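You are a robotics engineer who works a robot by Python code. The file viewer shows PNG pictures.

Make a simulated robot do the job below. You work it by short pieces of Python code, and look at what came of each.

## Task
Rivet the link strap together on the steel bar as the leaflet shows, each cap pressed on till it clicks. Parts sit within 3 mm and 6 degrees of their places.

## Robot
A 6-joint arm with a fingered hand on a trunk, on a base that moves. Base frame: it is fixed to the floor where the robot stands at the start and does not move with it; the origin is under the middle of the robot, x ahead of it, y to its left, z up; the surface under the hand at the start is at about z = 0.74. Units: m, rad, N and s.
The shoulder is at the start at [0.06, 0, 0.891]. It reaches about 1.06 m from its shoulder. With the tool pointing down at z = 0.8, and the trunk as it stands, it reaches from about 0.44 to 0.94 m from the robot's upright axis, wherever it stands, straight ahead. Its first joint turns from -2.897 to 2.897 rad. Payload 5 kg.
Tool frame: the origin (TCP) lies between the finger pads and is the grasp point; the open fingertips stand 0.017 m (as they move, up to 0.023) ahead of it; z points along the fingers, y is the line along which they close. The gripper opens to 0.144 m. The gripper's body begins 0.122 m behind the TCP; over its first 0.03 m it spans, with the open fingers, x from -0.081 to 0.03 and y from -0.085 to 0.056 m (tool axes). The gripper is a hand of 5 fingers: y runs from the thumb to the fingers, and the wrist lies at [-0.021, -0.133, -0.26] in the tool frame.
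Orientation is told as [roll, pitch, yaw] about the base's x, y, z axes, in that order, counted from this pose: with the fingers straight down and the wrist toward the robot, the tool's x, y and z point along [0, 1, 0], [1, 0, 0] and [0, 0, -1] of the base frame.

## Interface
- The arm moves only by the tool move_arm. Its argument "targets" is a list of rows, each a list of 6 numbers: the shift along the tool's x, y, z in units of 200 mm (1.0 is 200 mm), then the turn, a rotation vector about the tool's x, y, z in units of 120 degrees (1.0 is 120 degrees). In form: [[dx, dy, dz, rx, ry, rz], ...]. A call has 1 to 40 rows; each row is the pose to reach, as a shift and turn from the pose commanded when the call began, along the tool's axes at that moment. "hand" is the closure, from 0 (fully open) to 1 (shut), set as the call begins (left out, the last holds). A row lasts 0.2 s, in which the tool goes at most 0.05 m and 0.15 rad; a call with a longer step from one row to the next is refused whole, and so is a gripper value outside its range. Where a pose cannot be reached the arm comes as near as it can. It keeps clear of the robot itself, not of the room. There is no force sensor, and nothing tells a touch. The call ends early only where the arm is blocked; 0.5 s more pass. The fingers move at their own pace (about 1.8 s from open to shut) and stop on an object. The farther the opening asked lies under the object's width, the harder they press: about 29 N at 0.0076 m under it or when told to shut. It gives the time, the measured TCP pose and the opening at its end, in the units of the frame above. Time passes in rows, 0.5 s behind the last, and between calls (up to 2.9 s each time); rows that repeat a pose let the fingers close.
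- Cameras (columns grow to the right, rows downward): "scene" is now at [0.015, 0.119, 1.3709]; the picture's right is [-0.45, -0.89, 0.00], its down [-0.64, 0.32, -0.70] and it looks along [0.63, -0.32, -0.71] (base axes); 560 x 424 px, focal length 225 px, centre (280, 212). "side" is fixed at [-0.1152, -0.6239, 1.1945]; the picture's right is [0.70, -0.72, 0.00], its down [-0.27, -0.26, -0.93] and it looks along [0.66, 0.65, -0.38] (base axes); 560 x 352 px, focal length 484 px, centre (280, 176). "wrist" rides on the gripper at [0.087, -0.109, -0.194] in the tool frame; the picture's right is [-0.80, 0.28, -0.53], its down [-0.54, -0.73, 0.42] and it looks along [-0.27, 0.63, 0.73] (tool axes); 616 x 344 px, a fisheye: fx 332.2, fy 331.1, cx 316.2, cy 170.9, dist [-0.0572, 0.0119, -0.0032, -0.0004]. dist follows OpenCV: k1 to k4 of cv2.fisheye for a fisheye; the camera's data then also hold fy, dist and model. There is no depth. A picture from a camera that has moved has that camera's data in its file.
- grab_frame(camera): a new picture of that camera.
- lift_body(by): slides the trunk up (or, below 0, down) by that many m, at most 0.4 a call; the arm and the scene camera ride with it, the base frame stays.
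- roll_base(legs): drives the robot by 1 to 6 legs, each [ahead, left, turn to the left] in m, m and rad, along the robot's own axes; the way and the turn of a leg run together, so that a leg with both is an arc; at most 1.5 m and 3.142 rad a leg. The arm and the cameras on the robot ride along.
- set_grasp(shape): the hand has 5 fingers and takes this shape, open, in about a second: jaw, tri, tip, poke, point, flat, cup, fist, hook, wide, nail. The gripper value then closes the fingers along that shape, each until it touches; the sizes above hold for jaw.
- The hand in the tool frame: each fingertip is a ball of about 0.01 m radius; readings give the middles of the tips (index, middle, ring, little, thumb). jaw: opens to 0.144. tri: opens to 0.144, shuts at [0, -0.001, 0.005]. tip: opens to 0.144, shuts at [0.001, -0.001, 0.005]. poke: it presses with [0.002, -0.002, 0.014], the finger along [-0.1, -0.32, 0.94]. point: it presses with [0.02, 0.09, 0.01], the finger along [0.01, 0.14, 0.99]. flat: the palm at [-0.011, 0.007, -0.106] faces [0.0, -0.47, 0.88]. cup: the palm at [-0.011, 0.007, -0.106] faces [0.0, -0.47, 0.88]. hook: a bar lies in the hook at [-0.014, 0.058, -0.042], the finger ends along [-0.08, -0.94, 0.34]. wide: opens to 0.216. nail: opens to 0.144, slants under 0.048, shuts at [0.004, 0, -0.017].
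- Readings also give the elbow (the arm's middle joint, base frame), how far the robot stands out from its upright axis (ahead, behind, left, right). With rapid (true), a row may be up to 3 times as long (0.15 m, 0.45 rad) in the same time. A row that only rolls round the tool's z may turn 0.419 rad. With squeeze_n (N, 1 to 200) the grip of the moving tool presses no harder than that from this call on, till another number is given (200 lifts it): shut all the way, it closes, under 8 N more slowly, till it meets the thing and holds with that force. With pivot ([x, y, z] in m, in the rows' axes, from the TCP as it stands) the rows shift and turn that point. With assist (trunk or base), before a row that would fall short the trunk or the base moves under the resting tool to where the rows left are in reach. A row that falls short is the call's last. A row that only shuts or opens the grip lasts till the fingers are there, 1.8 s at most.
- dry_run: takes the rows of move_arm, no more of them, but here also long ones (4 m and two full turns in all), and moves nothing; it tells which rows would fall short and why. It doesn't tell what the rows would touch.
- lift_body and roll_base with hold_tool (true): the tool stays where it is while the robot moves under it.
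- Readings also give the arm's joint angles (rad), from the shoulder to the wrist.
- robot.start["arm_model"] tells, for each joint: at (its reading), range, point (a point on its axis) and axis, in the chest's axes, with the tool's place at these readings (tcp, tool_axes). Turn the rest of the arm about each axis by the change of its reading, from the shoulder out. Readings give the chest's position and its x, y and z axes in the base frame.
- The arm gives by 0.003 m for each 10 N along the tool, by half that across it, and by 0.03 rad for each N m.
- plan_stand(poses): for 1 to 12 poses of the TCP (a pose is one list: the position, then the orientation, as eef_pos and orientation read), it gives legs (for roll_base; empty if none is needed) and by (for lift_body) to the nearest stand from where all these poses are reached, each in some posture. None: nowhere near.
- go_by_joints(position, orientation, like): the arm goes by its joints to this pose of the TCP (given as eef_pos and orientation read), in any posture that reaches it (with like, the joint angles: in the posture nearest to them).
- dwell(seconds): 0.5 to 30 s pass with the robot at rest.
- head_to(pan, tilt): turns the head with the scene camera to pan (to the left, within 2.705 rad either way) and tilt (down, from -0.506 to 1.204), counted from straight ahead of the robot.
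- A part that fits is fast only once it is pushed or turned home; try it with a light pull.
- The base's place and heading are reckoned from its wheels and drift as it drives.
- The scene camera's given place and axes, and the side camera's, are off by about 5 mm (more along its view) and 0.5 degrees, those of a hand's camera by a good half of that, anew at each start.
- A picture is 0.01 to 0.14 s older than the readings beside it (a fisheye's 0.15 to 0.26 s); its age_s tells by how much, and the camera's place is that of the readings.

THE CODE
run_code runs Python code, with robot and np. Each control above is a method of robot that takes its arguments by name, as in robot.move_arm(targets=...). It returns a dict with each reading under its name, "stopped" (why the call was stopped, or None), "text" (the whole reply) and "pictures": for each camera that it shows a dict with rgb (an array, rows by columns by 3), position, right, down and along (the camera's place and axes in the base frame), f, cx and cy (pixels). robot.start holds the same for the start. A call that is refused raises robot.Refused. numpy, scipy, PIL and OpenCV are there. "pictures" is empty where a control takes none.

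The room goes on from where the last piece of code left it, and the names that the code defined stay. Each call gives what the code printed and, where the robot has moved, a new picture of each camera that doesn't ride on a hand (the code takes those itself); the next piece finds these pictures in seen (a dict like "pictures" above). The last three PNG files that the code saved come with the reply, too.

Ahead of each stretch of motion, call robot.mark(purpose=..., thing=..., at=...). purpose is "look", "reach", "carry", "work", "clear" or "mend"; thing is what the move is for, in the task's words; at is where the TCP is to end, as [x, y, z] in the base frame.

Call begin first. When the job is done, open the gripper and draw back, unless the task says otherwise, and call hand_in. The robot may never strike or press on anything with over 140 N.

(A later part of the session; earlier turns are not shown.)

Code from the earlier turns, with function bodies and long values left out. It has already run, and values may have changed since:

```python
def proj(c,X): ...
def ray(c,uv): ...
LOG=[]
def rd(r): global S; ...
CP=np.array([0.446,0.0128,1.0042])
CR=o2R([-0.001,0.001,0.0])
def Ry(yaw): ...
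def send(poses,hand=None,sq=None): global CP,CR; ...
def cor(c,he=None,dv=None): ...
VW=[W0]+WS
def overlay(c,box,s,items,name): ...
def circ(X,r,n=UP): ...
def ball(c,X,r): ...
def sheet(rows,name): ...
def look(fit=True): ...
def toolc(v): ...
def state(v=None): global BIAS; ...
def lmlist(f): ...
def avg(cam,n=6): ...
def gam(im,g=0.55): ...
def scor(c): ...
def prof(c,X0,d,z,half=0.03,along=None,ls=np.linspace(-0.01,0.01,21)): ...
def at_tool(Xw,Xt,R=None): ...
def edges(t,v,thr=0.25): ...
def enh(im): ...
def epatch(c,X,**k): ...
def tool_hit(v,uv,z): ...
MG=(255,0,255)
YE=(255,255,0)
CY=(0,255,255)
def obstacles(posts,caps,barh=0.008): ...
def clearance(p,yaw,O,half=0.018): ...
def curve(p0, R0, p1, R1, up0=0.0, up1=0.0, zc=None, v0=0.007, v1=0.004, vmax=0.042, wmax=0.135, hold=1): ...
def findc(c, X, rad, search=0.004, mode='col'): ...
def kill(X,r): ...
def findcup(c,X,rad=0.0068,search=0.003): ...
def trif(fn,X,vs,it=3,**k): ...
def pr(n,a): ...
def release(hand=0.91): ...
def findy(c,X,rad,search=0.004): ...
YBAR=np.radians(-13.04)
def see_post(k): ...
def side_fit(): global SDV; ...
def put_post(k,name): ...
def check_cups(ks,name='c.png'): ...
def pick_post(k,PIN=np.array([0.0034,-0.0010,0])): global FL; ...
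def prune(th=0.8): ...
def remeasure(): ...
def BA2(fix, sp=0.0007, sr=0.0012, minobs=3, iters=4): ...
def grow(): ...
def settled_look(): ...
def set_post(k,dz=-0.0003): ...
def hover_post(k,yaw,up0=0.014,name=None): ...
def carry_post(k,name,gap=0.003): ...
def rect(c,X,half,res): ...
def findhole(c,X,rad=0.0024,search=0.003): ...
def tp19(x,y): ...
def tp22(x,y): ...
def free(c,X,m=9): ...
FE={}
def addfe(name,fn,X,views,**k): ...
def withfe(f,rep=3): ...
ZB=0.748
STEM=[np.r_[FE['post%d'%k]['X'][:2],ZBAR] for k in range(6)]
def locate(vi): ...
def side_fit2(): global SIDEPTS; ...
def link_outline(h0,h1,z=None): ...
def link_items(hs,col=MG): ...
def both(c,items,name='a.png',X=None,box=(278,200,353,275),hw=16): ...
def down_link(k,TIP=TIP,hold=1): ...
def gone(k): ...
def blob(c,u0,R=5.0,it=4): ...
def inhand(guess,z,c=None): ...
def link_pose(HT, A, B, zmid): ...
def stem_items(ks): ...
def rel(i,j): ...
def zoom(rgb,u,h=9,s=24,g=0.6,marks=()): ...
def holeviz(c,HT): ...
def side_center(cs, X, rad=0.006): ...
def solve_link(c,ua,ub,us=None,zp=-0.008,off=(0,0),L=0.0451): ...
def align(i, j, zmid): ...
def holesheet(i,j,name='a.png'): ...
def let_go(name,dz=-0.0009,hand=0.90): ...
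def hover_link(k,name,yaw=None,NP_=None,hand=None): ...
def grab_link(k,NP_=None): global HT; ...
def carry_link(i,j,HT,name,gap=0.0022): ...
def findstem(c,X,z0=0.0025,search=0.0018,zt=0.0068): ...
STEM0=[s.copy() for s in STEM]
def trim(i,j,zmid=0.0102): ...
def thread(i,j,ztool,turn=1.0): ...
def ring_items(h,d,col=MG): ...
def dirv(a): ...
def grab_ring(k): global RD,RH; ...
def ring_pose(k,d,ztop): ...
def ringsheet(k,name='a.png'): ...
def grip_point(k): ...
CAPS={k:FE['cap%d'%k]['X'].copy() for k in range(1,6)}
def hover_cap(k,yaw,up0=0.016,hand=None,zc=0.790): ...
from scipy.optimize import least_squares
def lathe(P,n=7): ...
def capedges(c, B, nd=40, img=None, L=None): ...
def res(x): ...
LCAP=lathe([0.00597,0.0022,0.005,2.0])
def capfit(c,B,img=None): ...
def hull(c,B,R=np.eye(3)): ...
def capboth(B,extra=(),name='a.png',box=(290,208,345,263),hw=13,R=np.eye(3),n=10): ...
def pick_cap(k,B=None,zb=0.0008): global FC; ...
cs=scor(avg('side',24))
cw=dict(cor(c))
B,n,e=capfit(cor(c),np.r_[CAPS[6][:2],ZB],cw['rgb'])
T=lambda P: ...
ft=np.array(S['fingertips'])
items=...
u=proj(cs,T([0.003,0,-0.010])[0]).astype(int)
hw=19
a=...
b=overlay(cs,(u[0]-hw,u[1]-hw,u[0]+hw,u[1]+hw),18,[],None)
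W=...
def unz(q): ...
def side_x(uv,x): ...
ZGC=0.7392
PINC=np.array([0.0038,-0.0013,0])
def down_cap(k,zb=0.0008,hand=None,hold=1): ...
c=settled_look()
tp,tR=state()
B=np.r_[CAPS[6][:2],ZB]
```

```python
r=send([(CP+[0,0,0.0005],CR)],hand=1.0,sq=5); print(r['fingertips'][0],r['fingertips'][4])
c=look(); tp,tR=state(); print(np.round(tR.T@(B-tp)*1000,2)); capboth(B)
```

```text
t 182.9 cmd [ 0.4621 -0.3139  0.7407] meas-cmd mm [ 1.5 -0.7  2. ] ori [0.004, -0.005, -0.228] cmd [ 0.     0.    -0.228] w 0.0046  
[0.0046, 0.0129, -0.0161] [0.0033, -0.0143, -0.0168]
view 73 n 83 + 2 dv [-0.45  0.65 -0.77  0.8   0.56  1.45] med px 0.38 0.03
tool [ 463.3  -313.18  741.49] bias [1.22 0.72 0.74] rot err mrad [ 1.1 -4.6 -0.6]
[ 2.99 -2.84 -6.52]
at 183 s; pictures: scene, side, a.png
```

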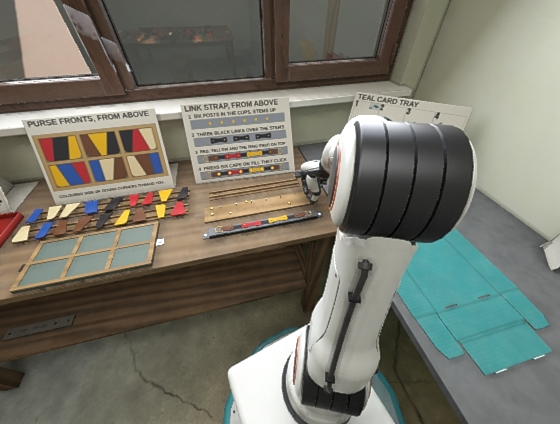

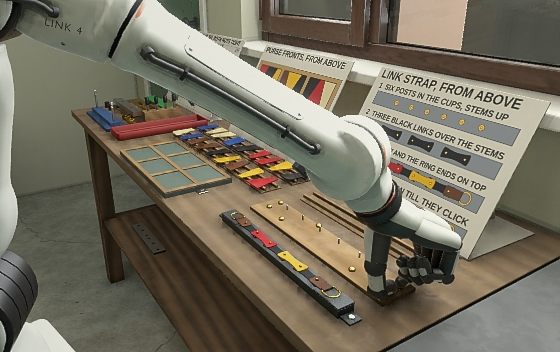

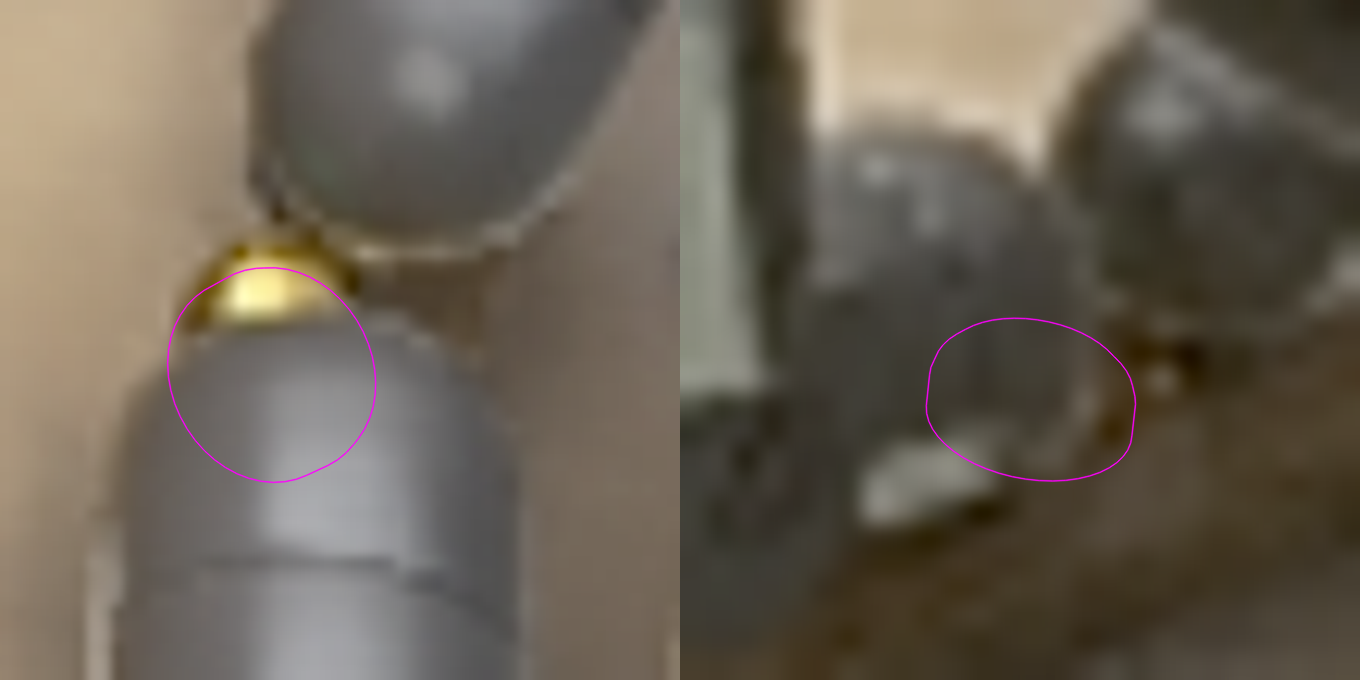

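```python
FC=np.array([0.0032,-0.0010,-0.0065])
R=Ry(YBAR); tgt=STEM[5]+[0,0,0.005]-R@FC
robot.mark(purpose='carry',thing='cap',at=[float(x) for x in tgt])
r=send([(CP+[0,0,z],CR) for z in (0.005,0.012,0.020,0.024)]); print(r['fingertips'][0],r['fingertips'][4])
c=settled_look(); tp,tR=state(); capboth(tp+tR@FC)
```

```text
t 184.2 cmd [ 0.4621 -0.3139  0.7647] meas-cmd mm [-1.7  1.4 -0.7] ori [0.002, -0.002, -0.227] cmd [ 0.     0.    -0.228] w 0.0049  
[0.0044, 0.0126, -0.0162] [0.0032, -0.0131, -0.0175]
view 74 n 106 + 2 dv [-0.06 -0.47  0.08 -1.33 -0.6  -0.17] med px 0.36 0.03
tool [ 459.97 -313.39  763.34] bias [-2.11  0.51 -1.41] rot err mrad [ 0.7 -1.9  0.5]
at 184 s; pictures: scene, side, a.png
```

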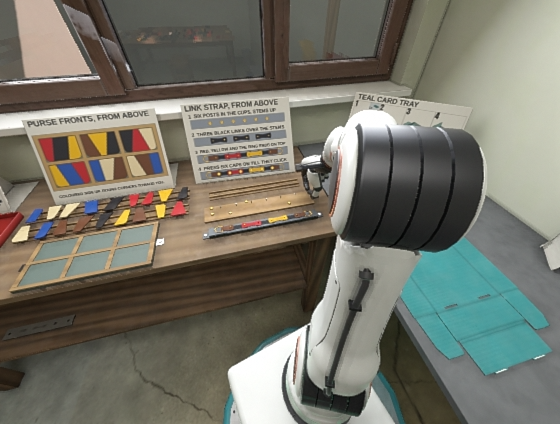

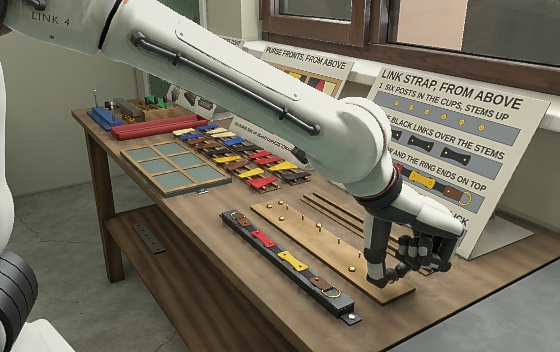

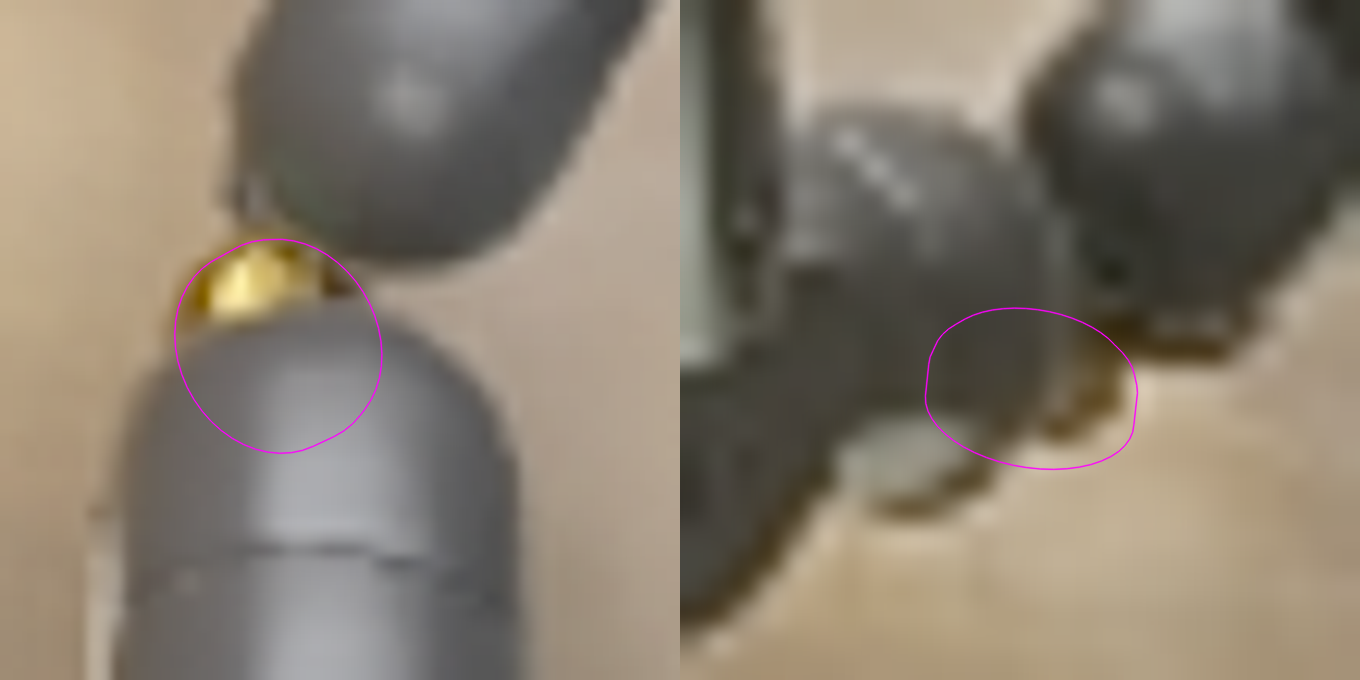

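```python
FC=np.array([0.0037,-0.0013,-0.0071])
def stem3d(k): return [(circ(STEM[k]+[0,0,0.008],0.0017),CY),(circ(STEM[k]+[0,0,0.005],0.0017),CY)]
def over_stem(k,gap=0.003,pre=(),zc=0.778,b=(0,0,0)):
    R=Ry(YBAR); tgt=STEM[k]+[0,0,0.008+gap]-R@FC
    P=[(CP+[0,0,z],CR) for z in pre]; p0=P[-1][0] if P else CP
    r=send(P+curve(p0,CR,tgt-np.array(b),R,up0=0.0,up1=0.008,zc=zc,v0=0.010,hold=2))
    return cap_state(k)
def cap_state(k,name='a.png'):
    c=settled_look(); tp,tR=state(); W=tp+tR@FC
    print('cap base - stem foot',np.round((W-STEM[k])*1000,2),S['fingertips'][0],S['fingertips'][4])
    capboth(W,extra=stem3d(k),name=name); return c
c=over_stem(5,b=(-0.0005,0,-0.0008))
```

```text
t 186.4 cmd [ 0.3858 -0.2199  0.7606] meas-cmd mm [-2.2  1.1 -0.5] ori [0.002, -0.002, -0.227] cmd [ 0.     0.    -0.228] w 0.0048  
view 75 n 133 + 2 dv [-0.23 -0.74  0.19 -0.63 -0.01 -1.68] med px 0.14 0.07
tool [ 383.25 -219.1   760.1 ] bias [-2.58  0.79 -0.5 ] rot err mrad [ 1.8 -1.3  0. ]
cap base - stem foot [-2.09  0.78 11.31] [0.0044, 0.0126, -0.0162] [0.0032, -0.0131, -0.0175]
at 186 s; pictures: scene, side, a.png
```

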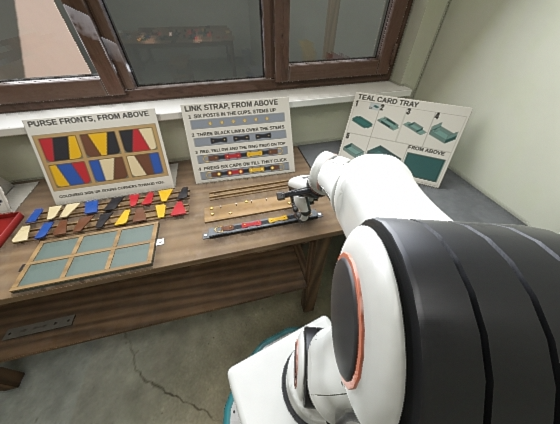

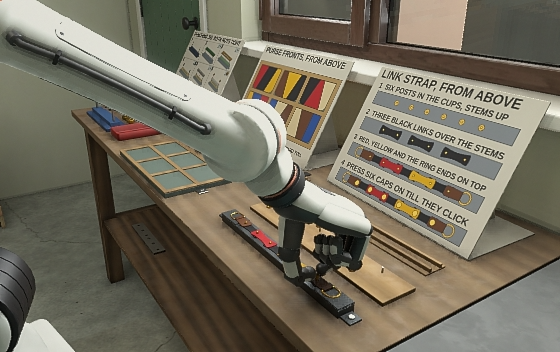

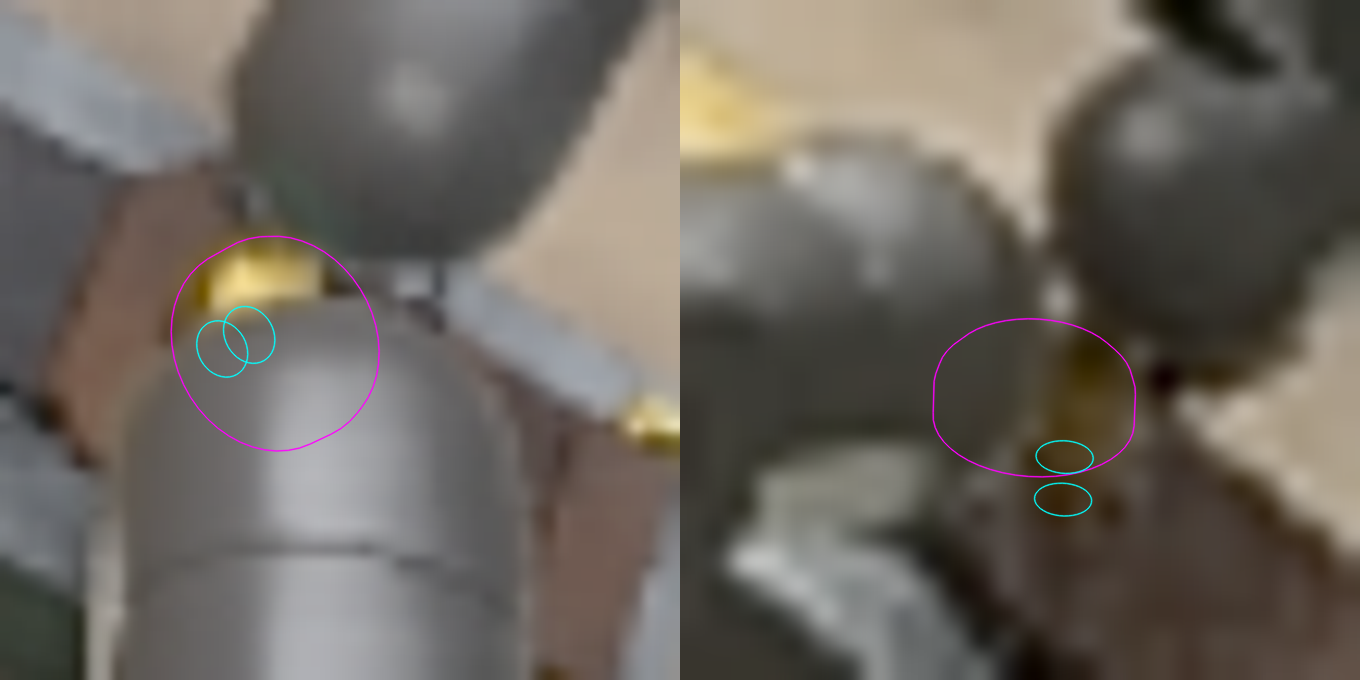

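```python
def nudge(k,h,gain=1.0,n=2,hold=1,add=(0,0,0)):
    tp,tR=toolc(VW[-1]); d=(STEM[k]+[0,0,h]-(tp+tR@FC))*[gain,gain,1]+add; p0=CP.copy(); print('step',np.round(d*1000,2))
    P=[(p0+d*[1,1,(i+1)/n],CR) for i in range(n)]; return send(P+P[-1:]*hold)
nudge(5,0.0094,gain=0.75); c=cap_state(5)
```

```text
step [ 1.57 -0.59 -1.91]
t 187.1 cmd [ 0.3874 -0.2205  0.7587] meas-cmd mm [-1.3  0.2 -1.4] ori [0.002, -0.002, -0.227] cmd [ 0.     0.    -0.228] w 0.0048  
view 76 n 130 + 2 dv [ 0.77  0.38  2.    0.85 -0.53  0.19] med px 0.15 0.03
view 76 n 138 + 2 dv [ 0.64  0.36  1.27  0.81 -0.96 -0.27] med px 0.17 0.04
tool [ 385.76 -219.19  757.15] bias [-1.64  1.29 -1.55] rot err mrad [ 1.5 -1.7 -0.4]
cap base - stem foot [0.41 0.7  8.35] [0.0044, 0.0126, -0.0162] [0.0032, -0.0131, -0.0175]
at 188 s; pictures: scene, side, a.png
```

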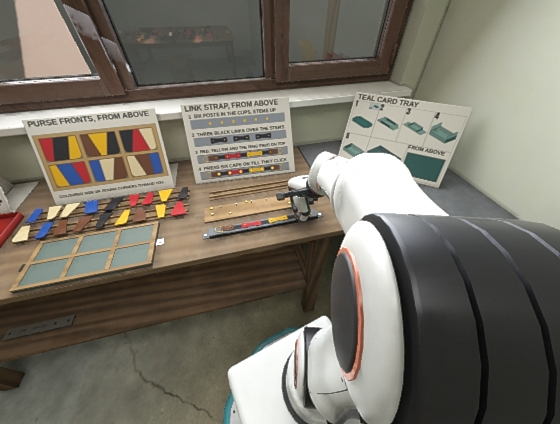

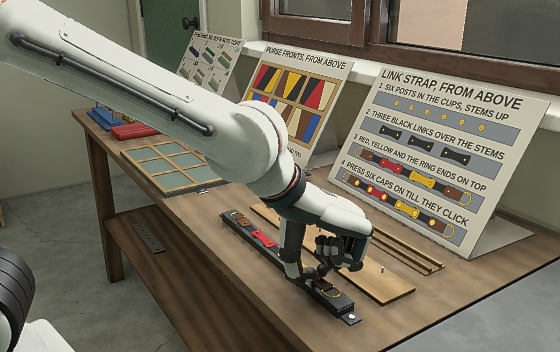

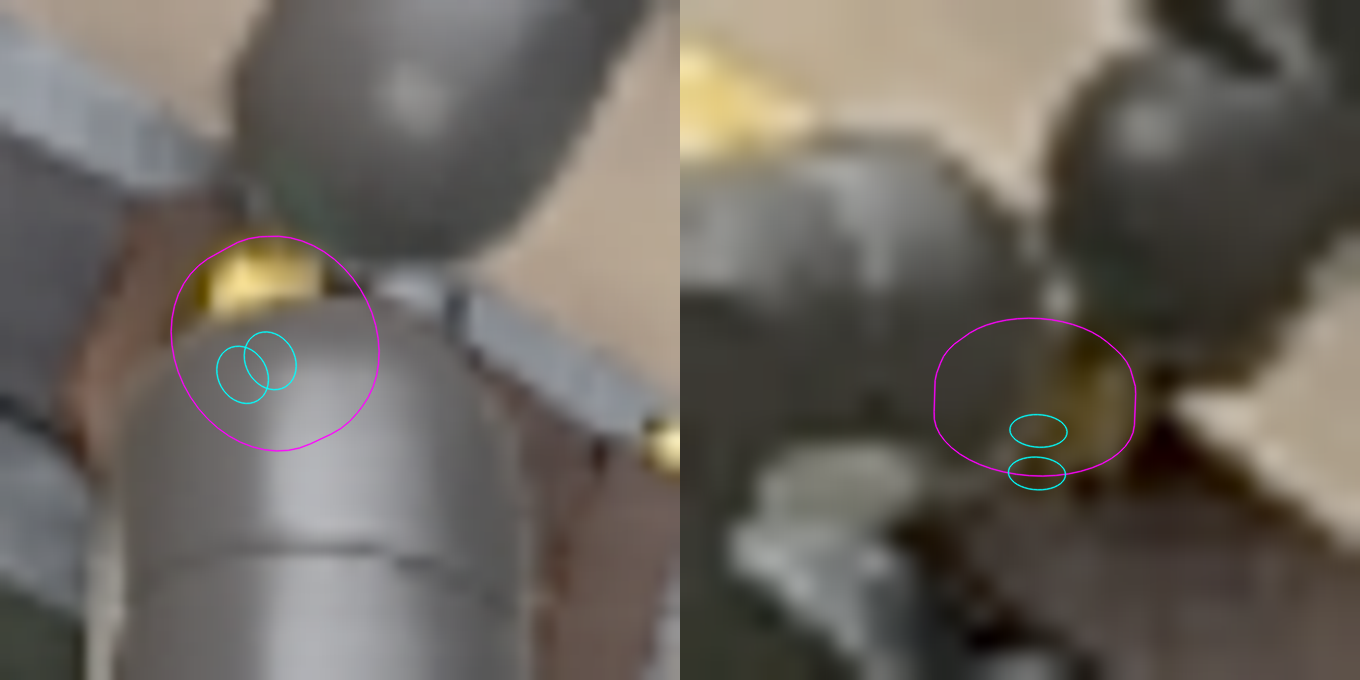

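```python
ref=avg('wrist',10)['rgb']
nudge(5,0.0062,gain=0.7,hold=2); c=cap_state(5)
now=avg('wrist',10)['rgb']
sheet([[zoom(ref,(312,232),h=14,s=20,g=0.7),zoom(now,(312,232),h=14,s=20,g=0.7)]],'b.png')
```

```text
step [-0.29 -0.49 -2.15]
t 188.5 cmd [ 0.3871 -0.221   0.7565] meas-cmd mm [ 0.2  0.7 -0.5] ori [0.002, -0.002, -0.227] cmd [ 0.     0.    -0.228] w 0.0048  
view 77 n 136 + 2 dv [ 0.31  0.58  0.99  1.39  0.32 -1.37] med px 0.2 0.1
tool [ 385.83 -219.08  755.7 ] bias [-1.28  1.89 -0.84] rot err mrad [ 2.8 -1.5 -0. ]
cap base - stem foot [0.49 0.8  6.91] [0.0044, 0.0126, -0.0162] [0.0032, -0.0131, -0.0175]
at 189 s; pictures: scene, side, a.png, b.png
```

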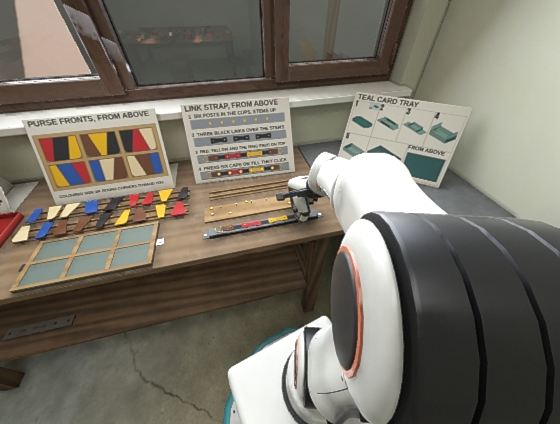

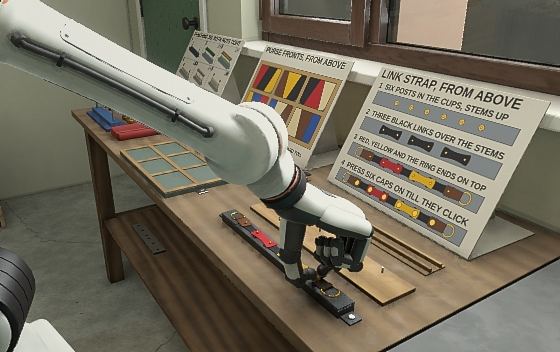

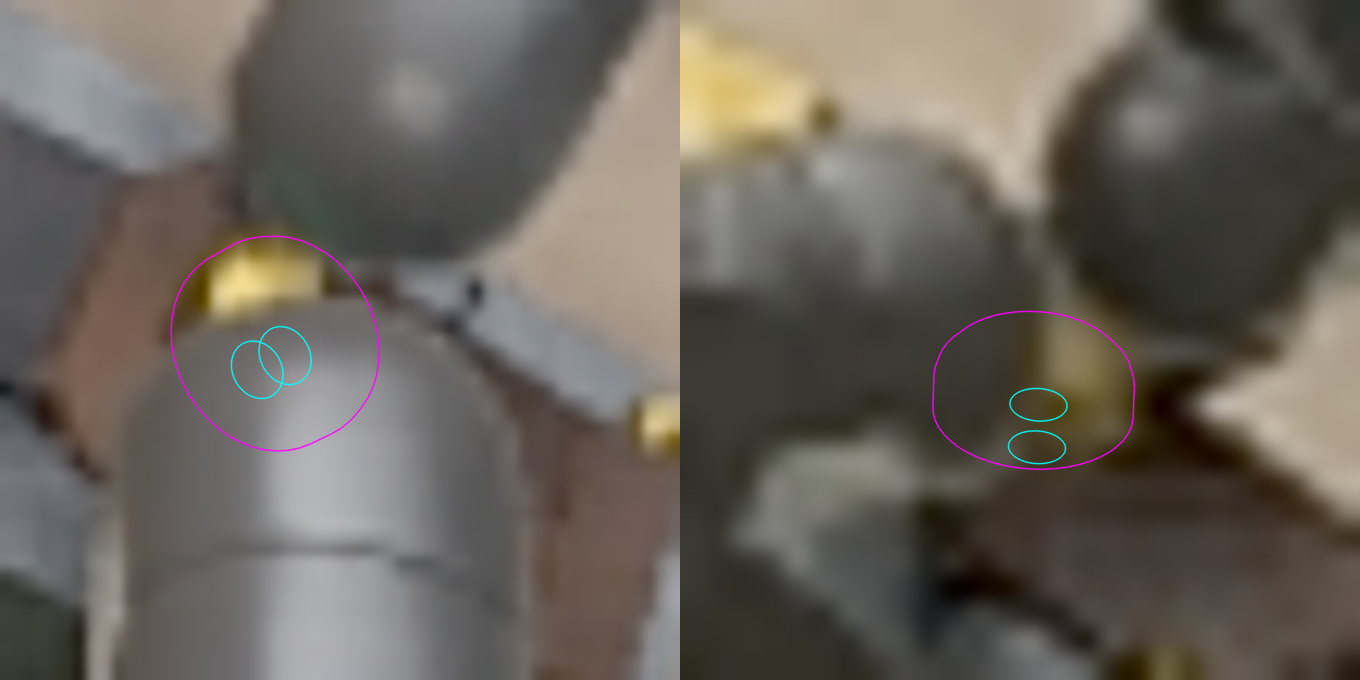

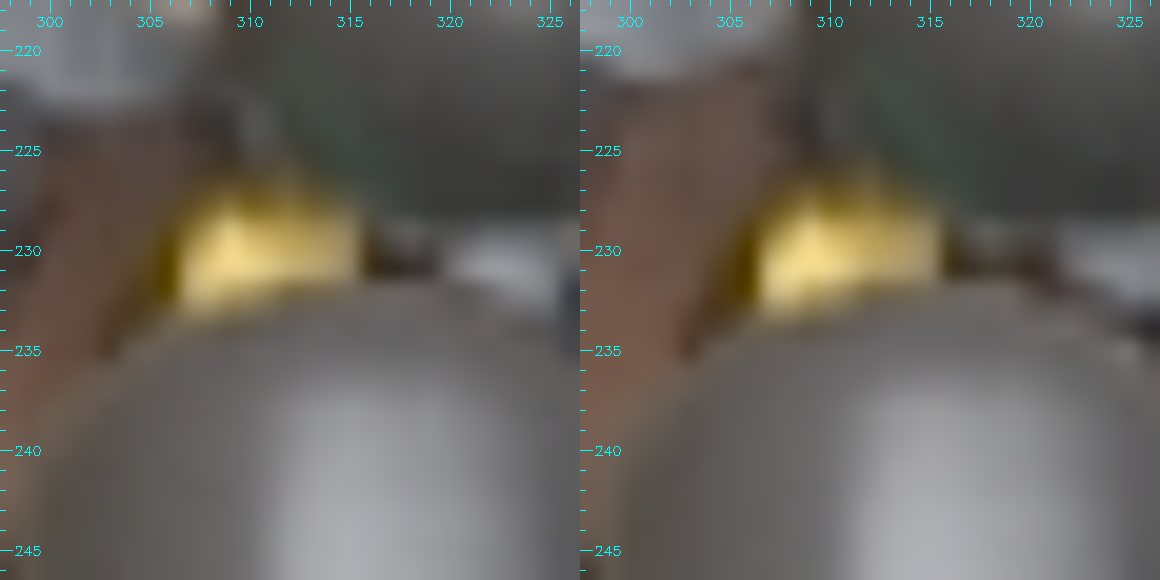

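```python
robot.mark(purpose='work',thing='cap',at=[float(CP[0]),float(CP[1]),0.7535])
p0=CP.copy(); d=np.array([-0.0003,-0.0006,-0.004])
send([(p0+d*[1,1,0.35],CR),(p0+d*[1,1,0.7],CR),(p0+d,CR),(p0+d,CR),(p0+d,CR)]); c=cap_state(5)
now=avg('wrist',10)['rgb']
sheet([[zoom(ref,(312,232),h=14,s=20,g=0.7),zoom(now,(312,232),h=14,s=20,g=0.7)]],'b.png')
```

```text
t 189.6 cmd [ 0.3868 -0.2216  0.7525] meas-cmd mm [-0.5  1.7  1. ] ori [0.002, -0.003, -0.227] cmd [ 0.     0.    -0.228] w 0.0058  
view 78 n 118 + 2 dv [-0.07  0.01 -0.33 -0.48  0.32  0.01] med px 0.12 0.08
tool [ 385.97 -220.22  753.58] bias [-0.84  1.36  1.03] rot err mrad [ 1.7 -2.3  0.6]
cap base - stem foot [ 0.62 -0.33  4.78] [0.0053, 0.0125, -0.0171] [0.0032, -0.0131, -0.0175]
at 190 s; pictures: scene, side, a.png, b.png
```

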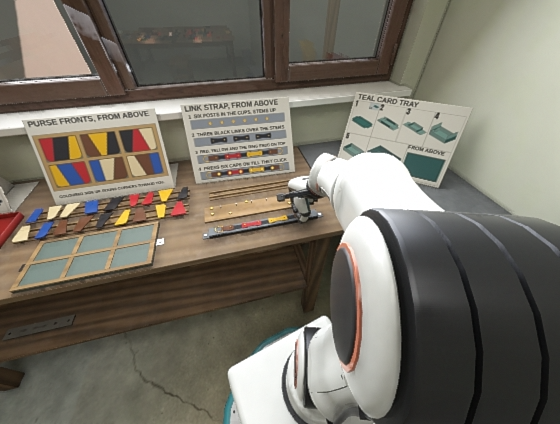

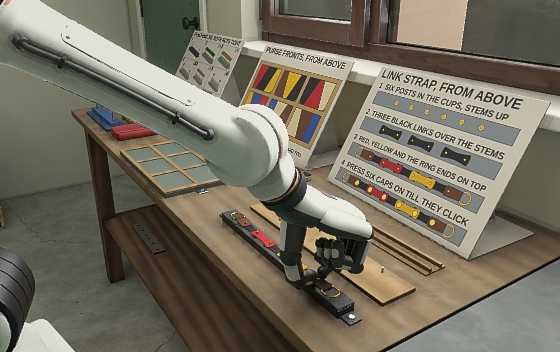

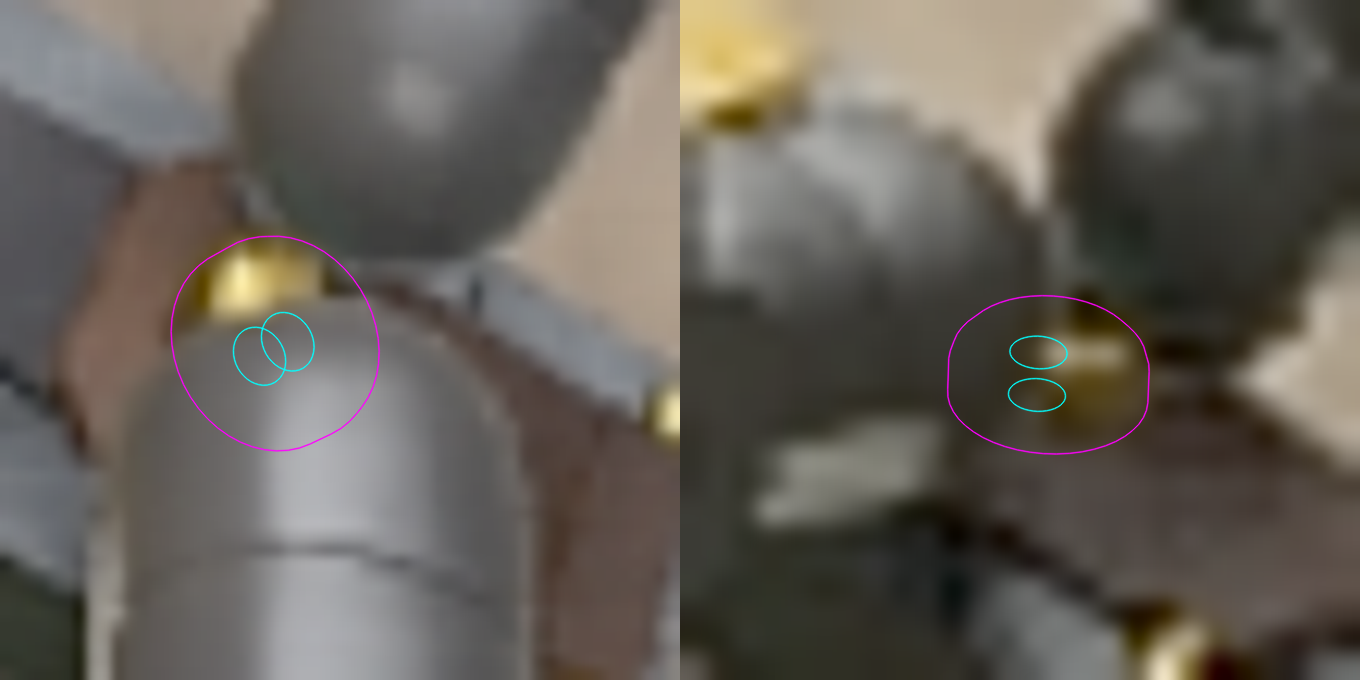

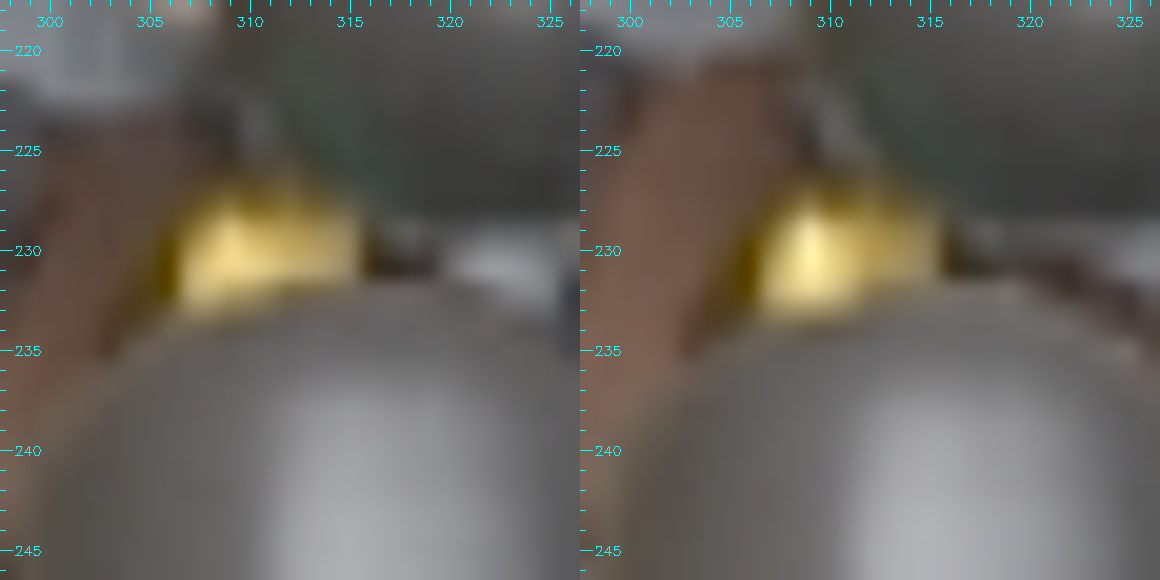

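```python
robot.mark(purpose='clear',thing='cap',at=[float(CP[0]),float(CP[1]),0.775])
p=CP+[0,0,0.0022]; send([(p,CR)]*3,hand=0.87)
c=settled_look(); tp,tR=state(); capboth(STEM[5]+[0,0,0.005],extra=stem3d(5),n=16)
```

```text
t 190.8 cmd [ 0.3868 -0.2216  0.7547] meas-cmd mm [-0.3  1.8 -1.2] ori [0.002, -0.002, -0.227] cmd [ 0.     0.    -0.228] w 0.0151  
view 79 n 125 + 2 dv [ 0.41  0.53  0.43  1.1   0.66 -0.18] med px 0.17 0.1
tool [ 386.16 -220.12  753.41] bias [-0.65  1.46 -1.33] rot err mrad [ 1.9 -1.2 -0.1]
at 191 s; pictures: scene, side, a.png
```

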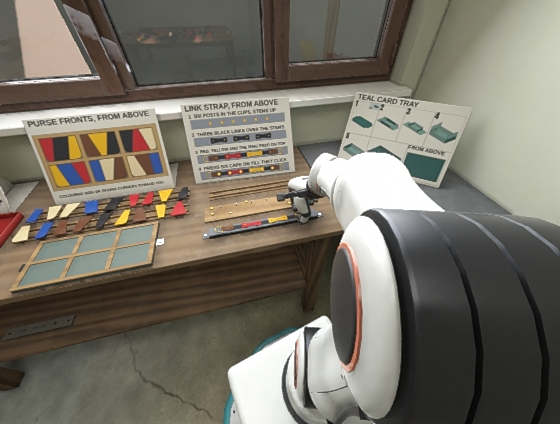

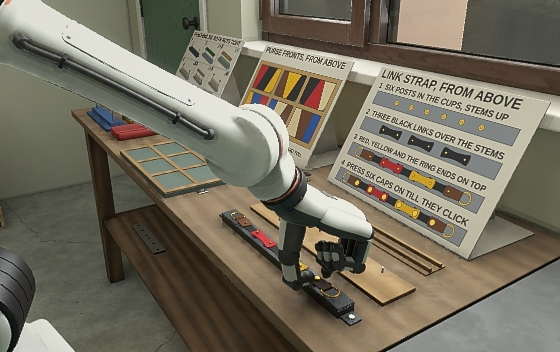

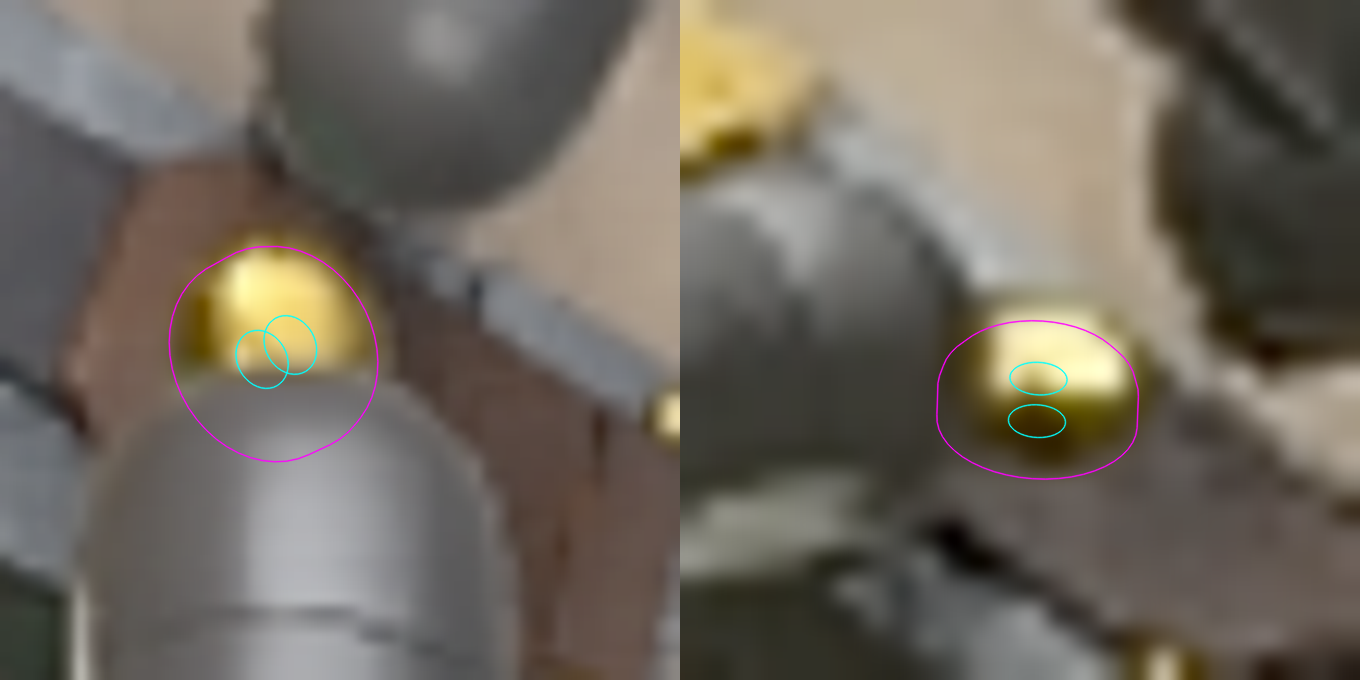

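```python
def stems_now(ks):
    cc=dict(cor(VW[-1])); cc['rgb']=avg('wrist',6)['rgb']; out={}; tiles=[]
    for k in ks:
        X=findstem(cc,STEM0[k],z0=0.005); out[k]=X; print('stem',k+1,np.round((X-STEM[k])*1000,2))
        tiles.append(zoom(cc['rgb'],proj(cc,X+[0,0,.006]),h=9,s=22,g=0.8,marks=[(proj(cc,circ(X+[0,0,.008],0.0017)),CY),(proj(cc,circ(X+[0,0,.005],0.0017)),MG)]))
    sheet([tiles],'b.png'); return out
o=stems_now((4,3,2))
ZGC=0.7405
def hover_cap(k,yaw,up0=0.014,hand=0.90,zc=0.783):
    R=Ry(np.radians(yaw)); tgt=np.r_[CAPS[k][:2],ZGC]-R@PINC
    robot.mark(purpose='reach',thing='cap',at=[float(x) for x in tgt])
    tgt=tgt+[0,0,0.031]-R@np.array([0.003,0,0])
    send(curve(CP,CR,tgt,R,up0=up0,zc=zc,v0=0.005,hold=2),hand=hand)
    c=settled_look(); state(); B0=np.r_[CAPS[k][:2],ZB]; B,n,e=capfit(cor(c),B0,avg('wrist',6)['rgb'])
    print('cap found - map',np.round((B-B0)*1000,2),n,e)
    capboth(B,box=(262,200,342,280),hw=24); return B
B=hover_cap(5,-25,hand=None)
```

```text
stem 5 [-0.28  0.48  0.  ]
stem 4 [-0.58 -0.1   0.  ]
stem 3 [-0.18  0.11  0.  ]
t 192.9 cmd [ 0.46   -0.2351  0.7715] meas-cmd mm [-0.3  0.7  0.1] ori [0.006, -0.003, -0.432] cmd [ 0.     0.    -0.436] w 0.0185  
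view 80 n 172 + 3 dv [-0.56  0.63 -0.54  0.83  1.61 -0.94] med px 0.22 0.06
tool [ 458.3  -234.27  771.03] bias [-1.72  0.87 -0.47] rot err mrad [ 3.8 -2.5  3.6]
cap found - map [0.11 0.07 0.  ] 39 0.33
at 193 s; pictures: scene, side, b.png, a.png
```

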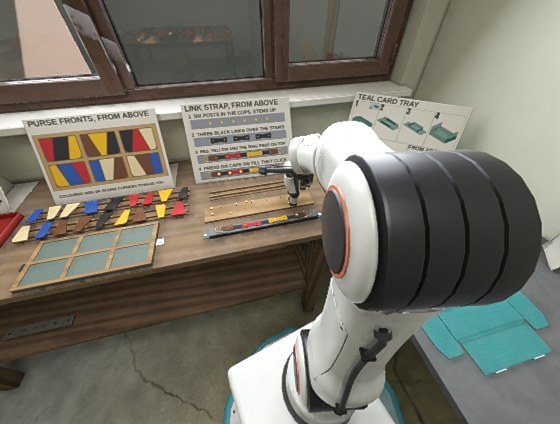

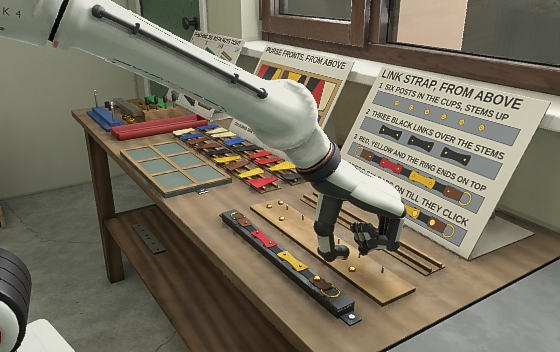

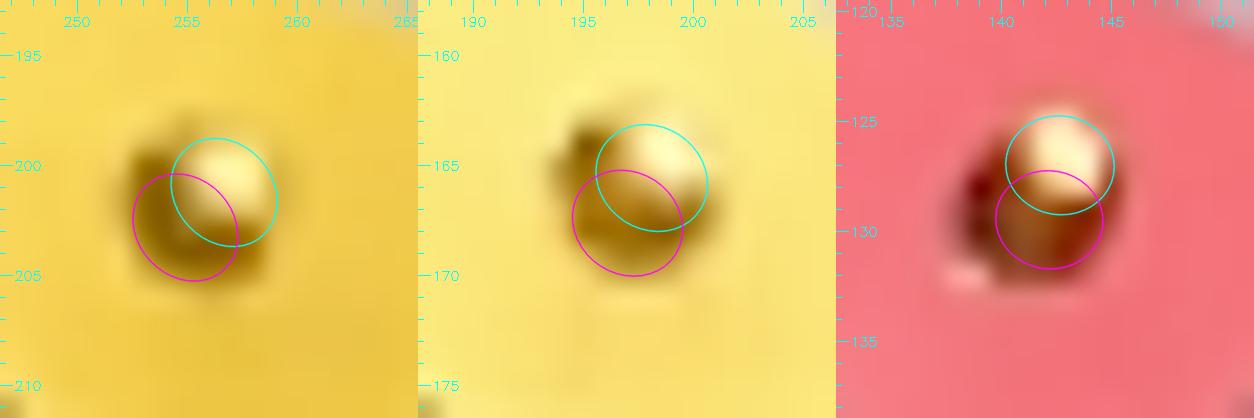

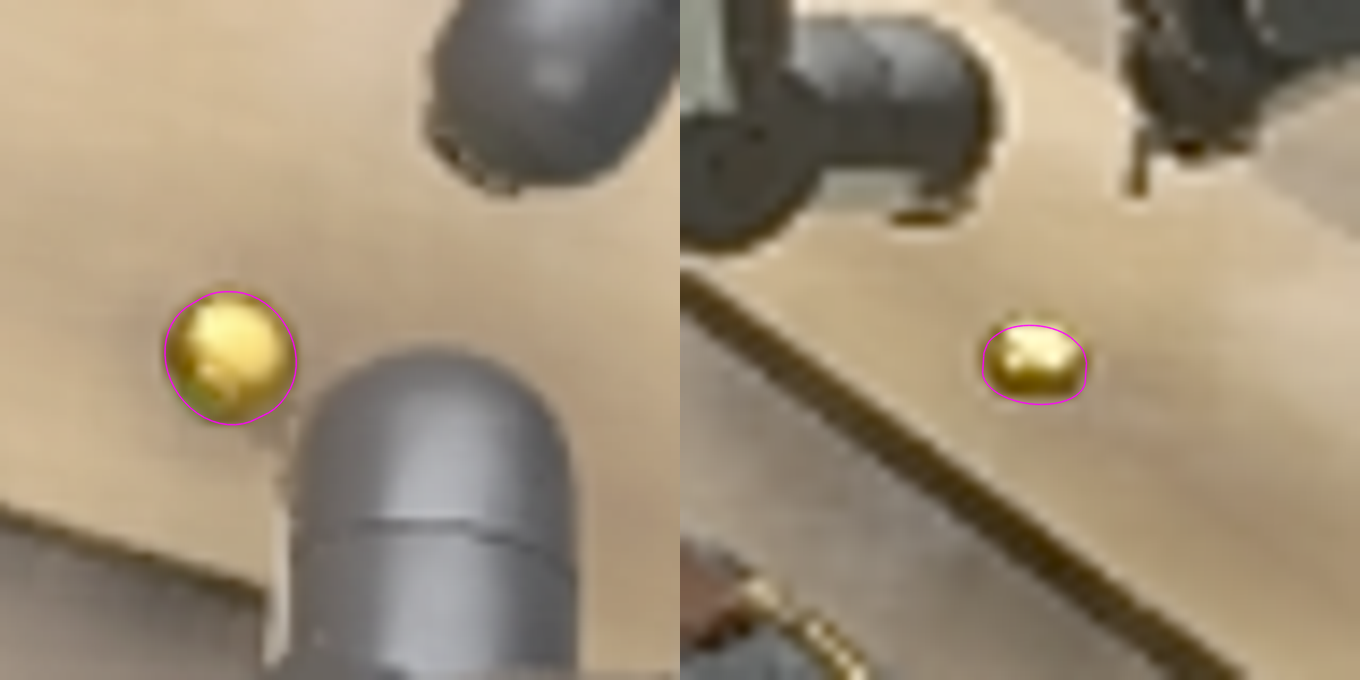

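```python
STEM[4]=STEM[4]+[-0.0002,0.0003,0]; STEM[3]=STEM[3]+[-0.0003,-0.0002,0]; STEM[2]=STEM[2]+[-0.0003,0.0003,0]
def cap_in_tool():
    # fit the visible crescent of the held cap (x, y in the tool, z fixed)
    c=VW[-1]; tp,tR=toolc(c); cc=cor(c); img=avg('wrist',10)['rgb']; F=FC.copy()
    for it in range(2):
        B=tp+tR@F; E=[e for e in capedges(cc,B,nd=72,img=img,L=LCAP) if 182<np.degrees(np.arctan2(e[1][1],e[1][0]))%360<268]
        Q=np.array([e[0] for e in E]); N=np.array([e[1] for e in E])
        g=least_squares(lambda x:np.r_[(proj(cc,B+tR@np.r_[x*1e-3,0]+LCAP)@N.T).max(0)-(Q*N).sum(1),0.6*(F[1]*1e3+x[1]+1.3)],np.zeros(2),loss='soft_l1',f_scale=0.3)
        F=F+np.r_[g.x*1e-3,0]
    print('crescent fit',np.round(F*1000,2),len(E),round(float(np.median(np.abs(g.fun))),2)); return F
def pick_cap(k,B,hand=0.905,zb=0.0005):
    global FC
    CAPS[k][:2]=B[:2]; down_cap(k,zb=zb,hand=hand,hold=0)
    r=send([(CP,CR)],hand=1.0,sq=5); print(r['fingertips'][0],r['fingertips'][4])
    kill(B,0.012)
    if 'cap%d'%k in FE: FE['cap%d'%k]['gone']=True
    c=look(); tp,tR=state(); F=tR.T@(B+[0,0,0.0007]-tp); print('cap base in tool before closing',np.round(F*1000,2))
    FC=np.array([F[0],-0.0013,F[2]]); FC=cap_in_tool(); capboth(tp+tR@FC)
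pick_cap(5,B)
```

```text
tool [ 458.3  -234.27  771.03] bias [-1.72  0.87 -0.47] rot err mrad [ 3.8 -2.5  3.6]
t 194.1 cmd [ 0.4631 -0.2332  0.7405] meas-cmd mm [-0.9  1.4  1.4] ori [0.003, -0.002, -0.44] cmd [ 0.     0.    -0.436] w 0.0135  
t 195.4 cmd [ 0.4631 -0.2332  0.7405] meas-cmd mm [-0.7  1.5  1.5] ori [0.003, -0.002, -0.44] cmd [ 0.     0.    -0.436] w 0.0051  
[0.0049, 0.0124, -0.0154] [0.0028, -0.0138, -0.0185]
view 81 n 117 + 2 dv [-1.21  0.08 -0.24 -0.32  0.58  0.08] med px 0.35 0.1
tool [ 462.16 -231.53  741.14] bias [-0.97  1.68  0.67] rot err mrad [ 3.6 -2.3 -4. ]
cap base in tool before closing [ 2.76 -1.66 -7.55]
crescent fit [ 3.73 -3.29 -7.55] 16 0.16
at 195 s; pictures: scene, side, a.png
```

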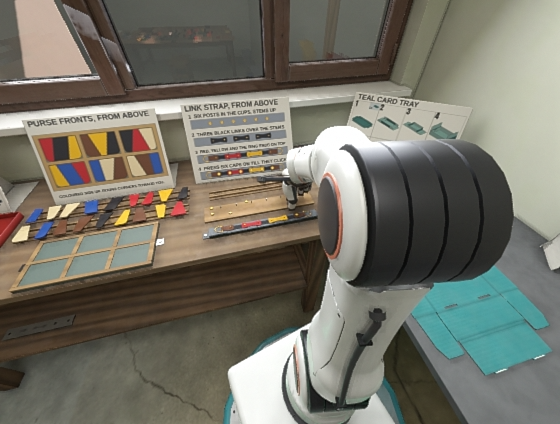

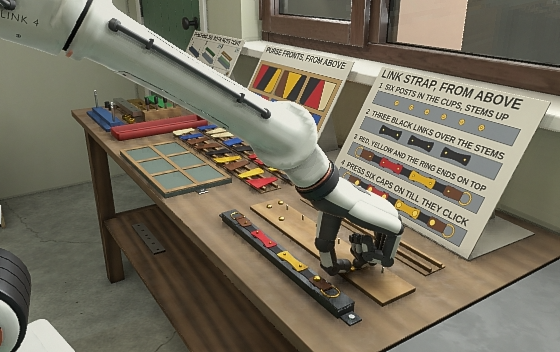

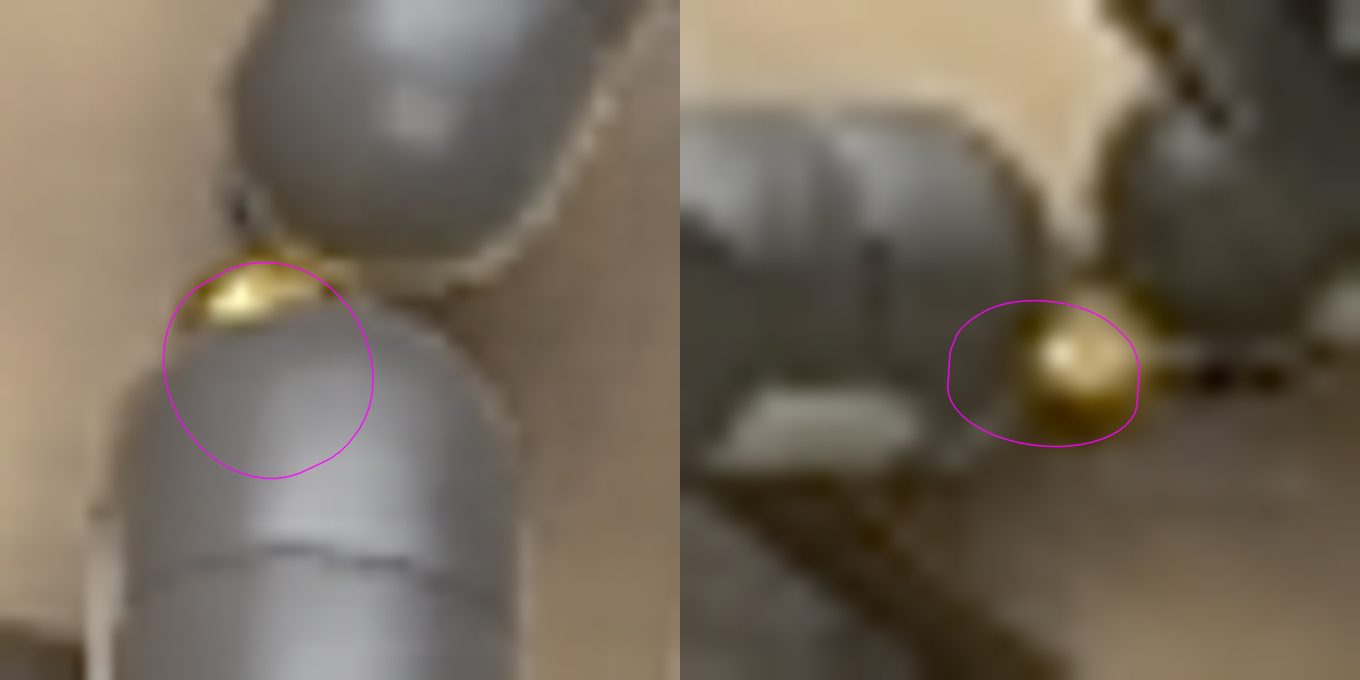

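```python
FC=np.array([0.0036,-0.0020,-0.0080])
def carry_cap(k,b=(-0.0012,0.0008,-0.0008)):
    R=Ry(YBAR); tgt=STEM[k]+[0,0,0.006]-R@FC
    robot.mark(purpose='carry',thing='cap',at=[float(x) for x in tgt])
    return over_stem(k,gap=0.003,pre=(0.005,0.012,0.020),zc=0.778,b=b)
c=carry_cap(4)
now=avg('wrist',10)['rgb']
sheet([[zoom(ref,(312,232),h=14,s=20,g=0.7),zoom(now,(312,232),h=14,s=20,g=0.7)]],'b.png')
```

```text
t 197.7 cmd [ 0.3973 -0.1768  0.7597] meas-cmd mm [-1.2  0.5 -1.3] ori [0.006, -0.001, -0.234] cmd [ 0.     0.    -0.228] w 0.0045  
view 82 n 175 + 3 dv [-0.43  1.12 -0.89 -1.64 -1.4  -0.04] med px 0.09 0.12
tool [ 395.66 -175.5   758.66] bias [-1.66  1.31 -1.04] rot err mrad [ 3.8 -2.  -3.9]
cap base - stem foot [-0.46  0.48 10.77] [0.0049, 0.0124, -0.0154] [0.0028, -0.0138, -0.0185]
at 198 s; pictures: scene, side, a.png, b.png
```

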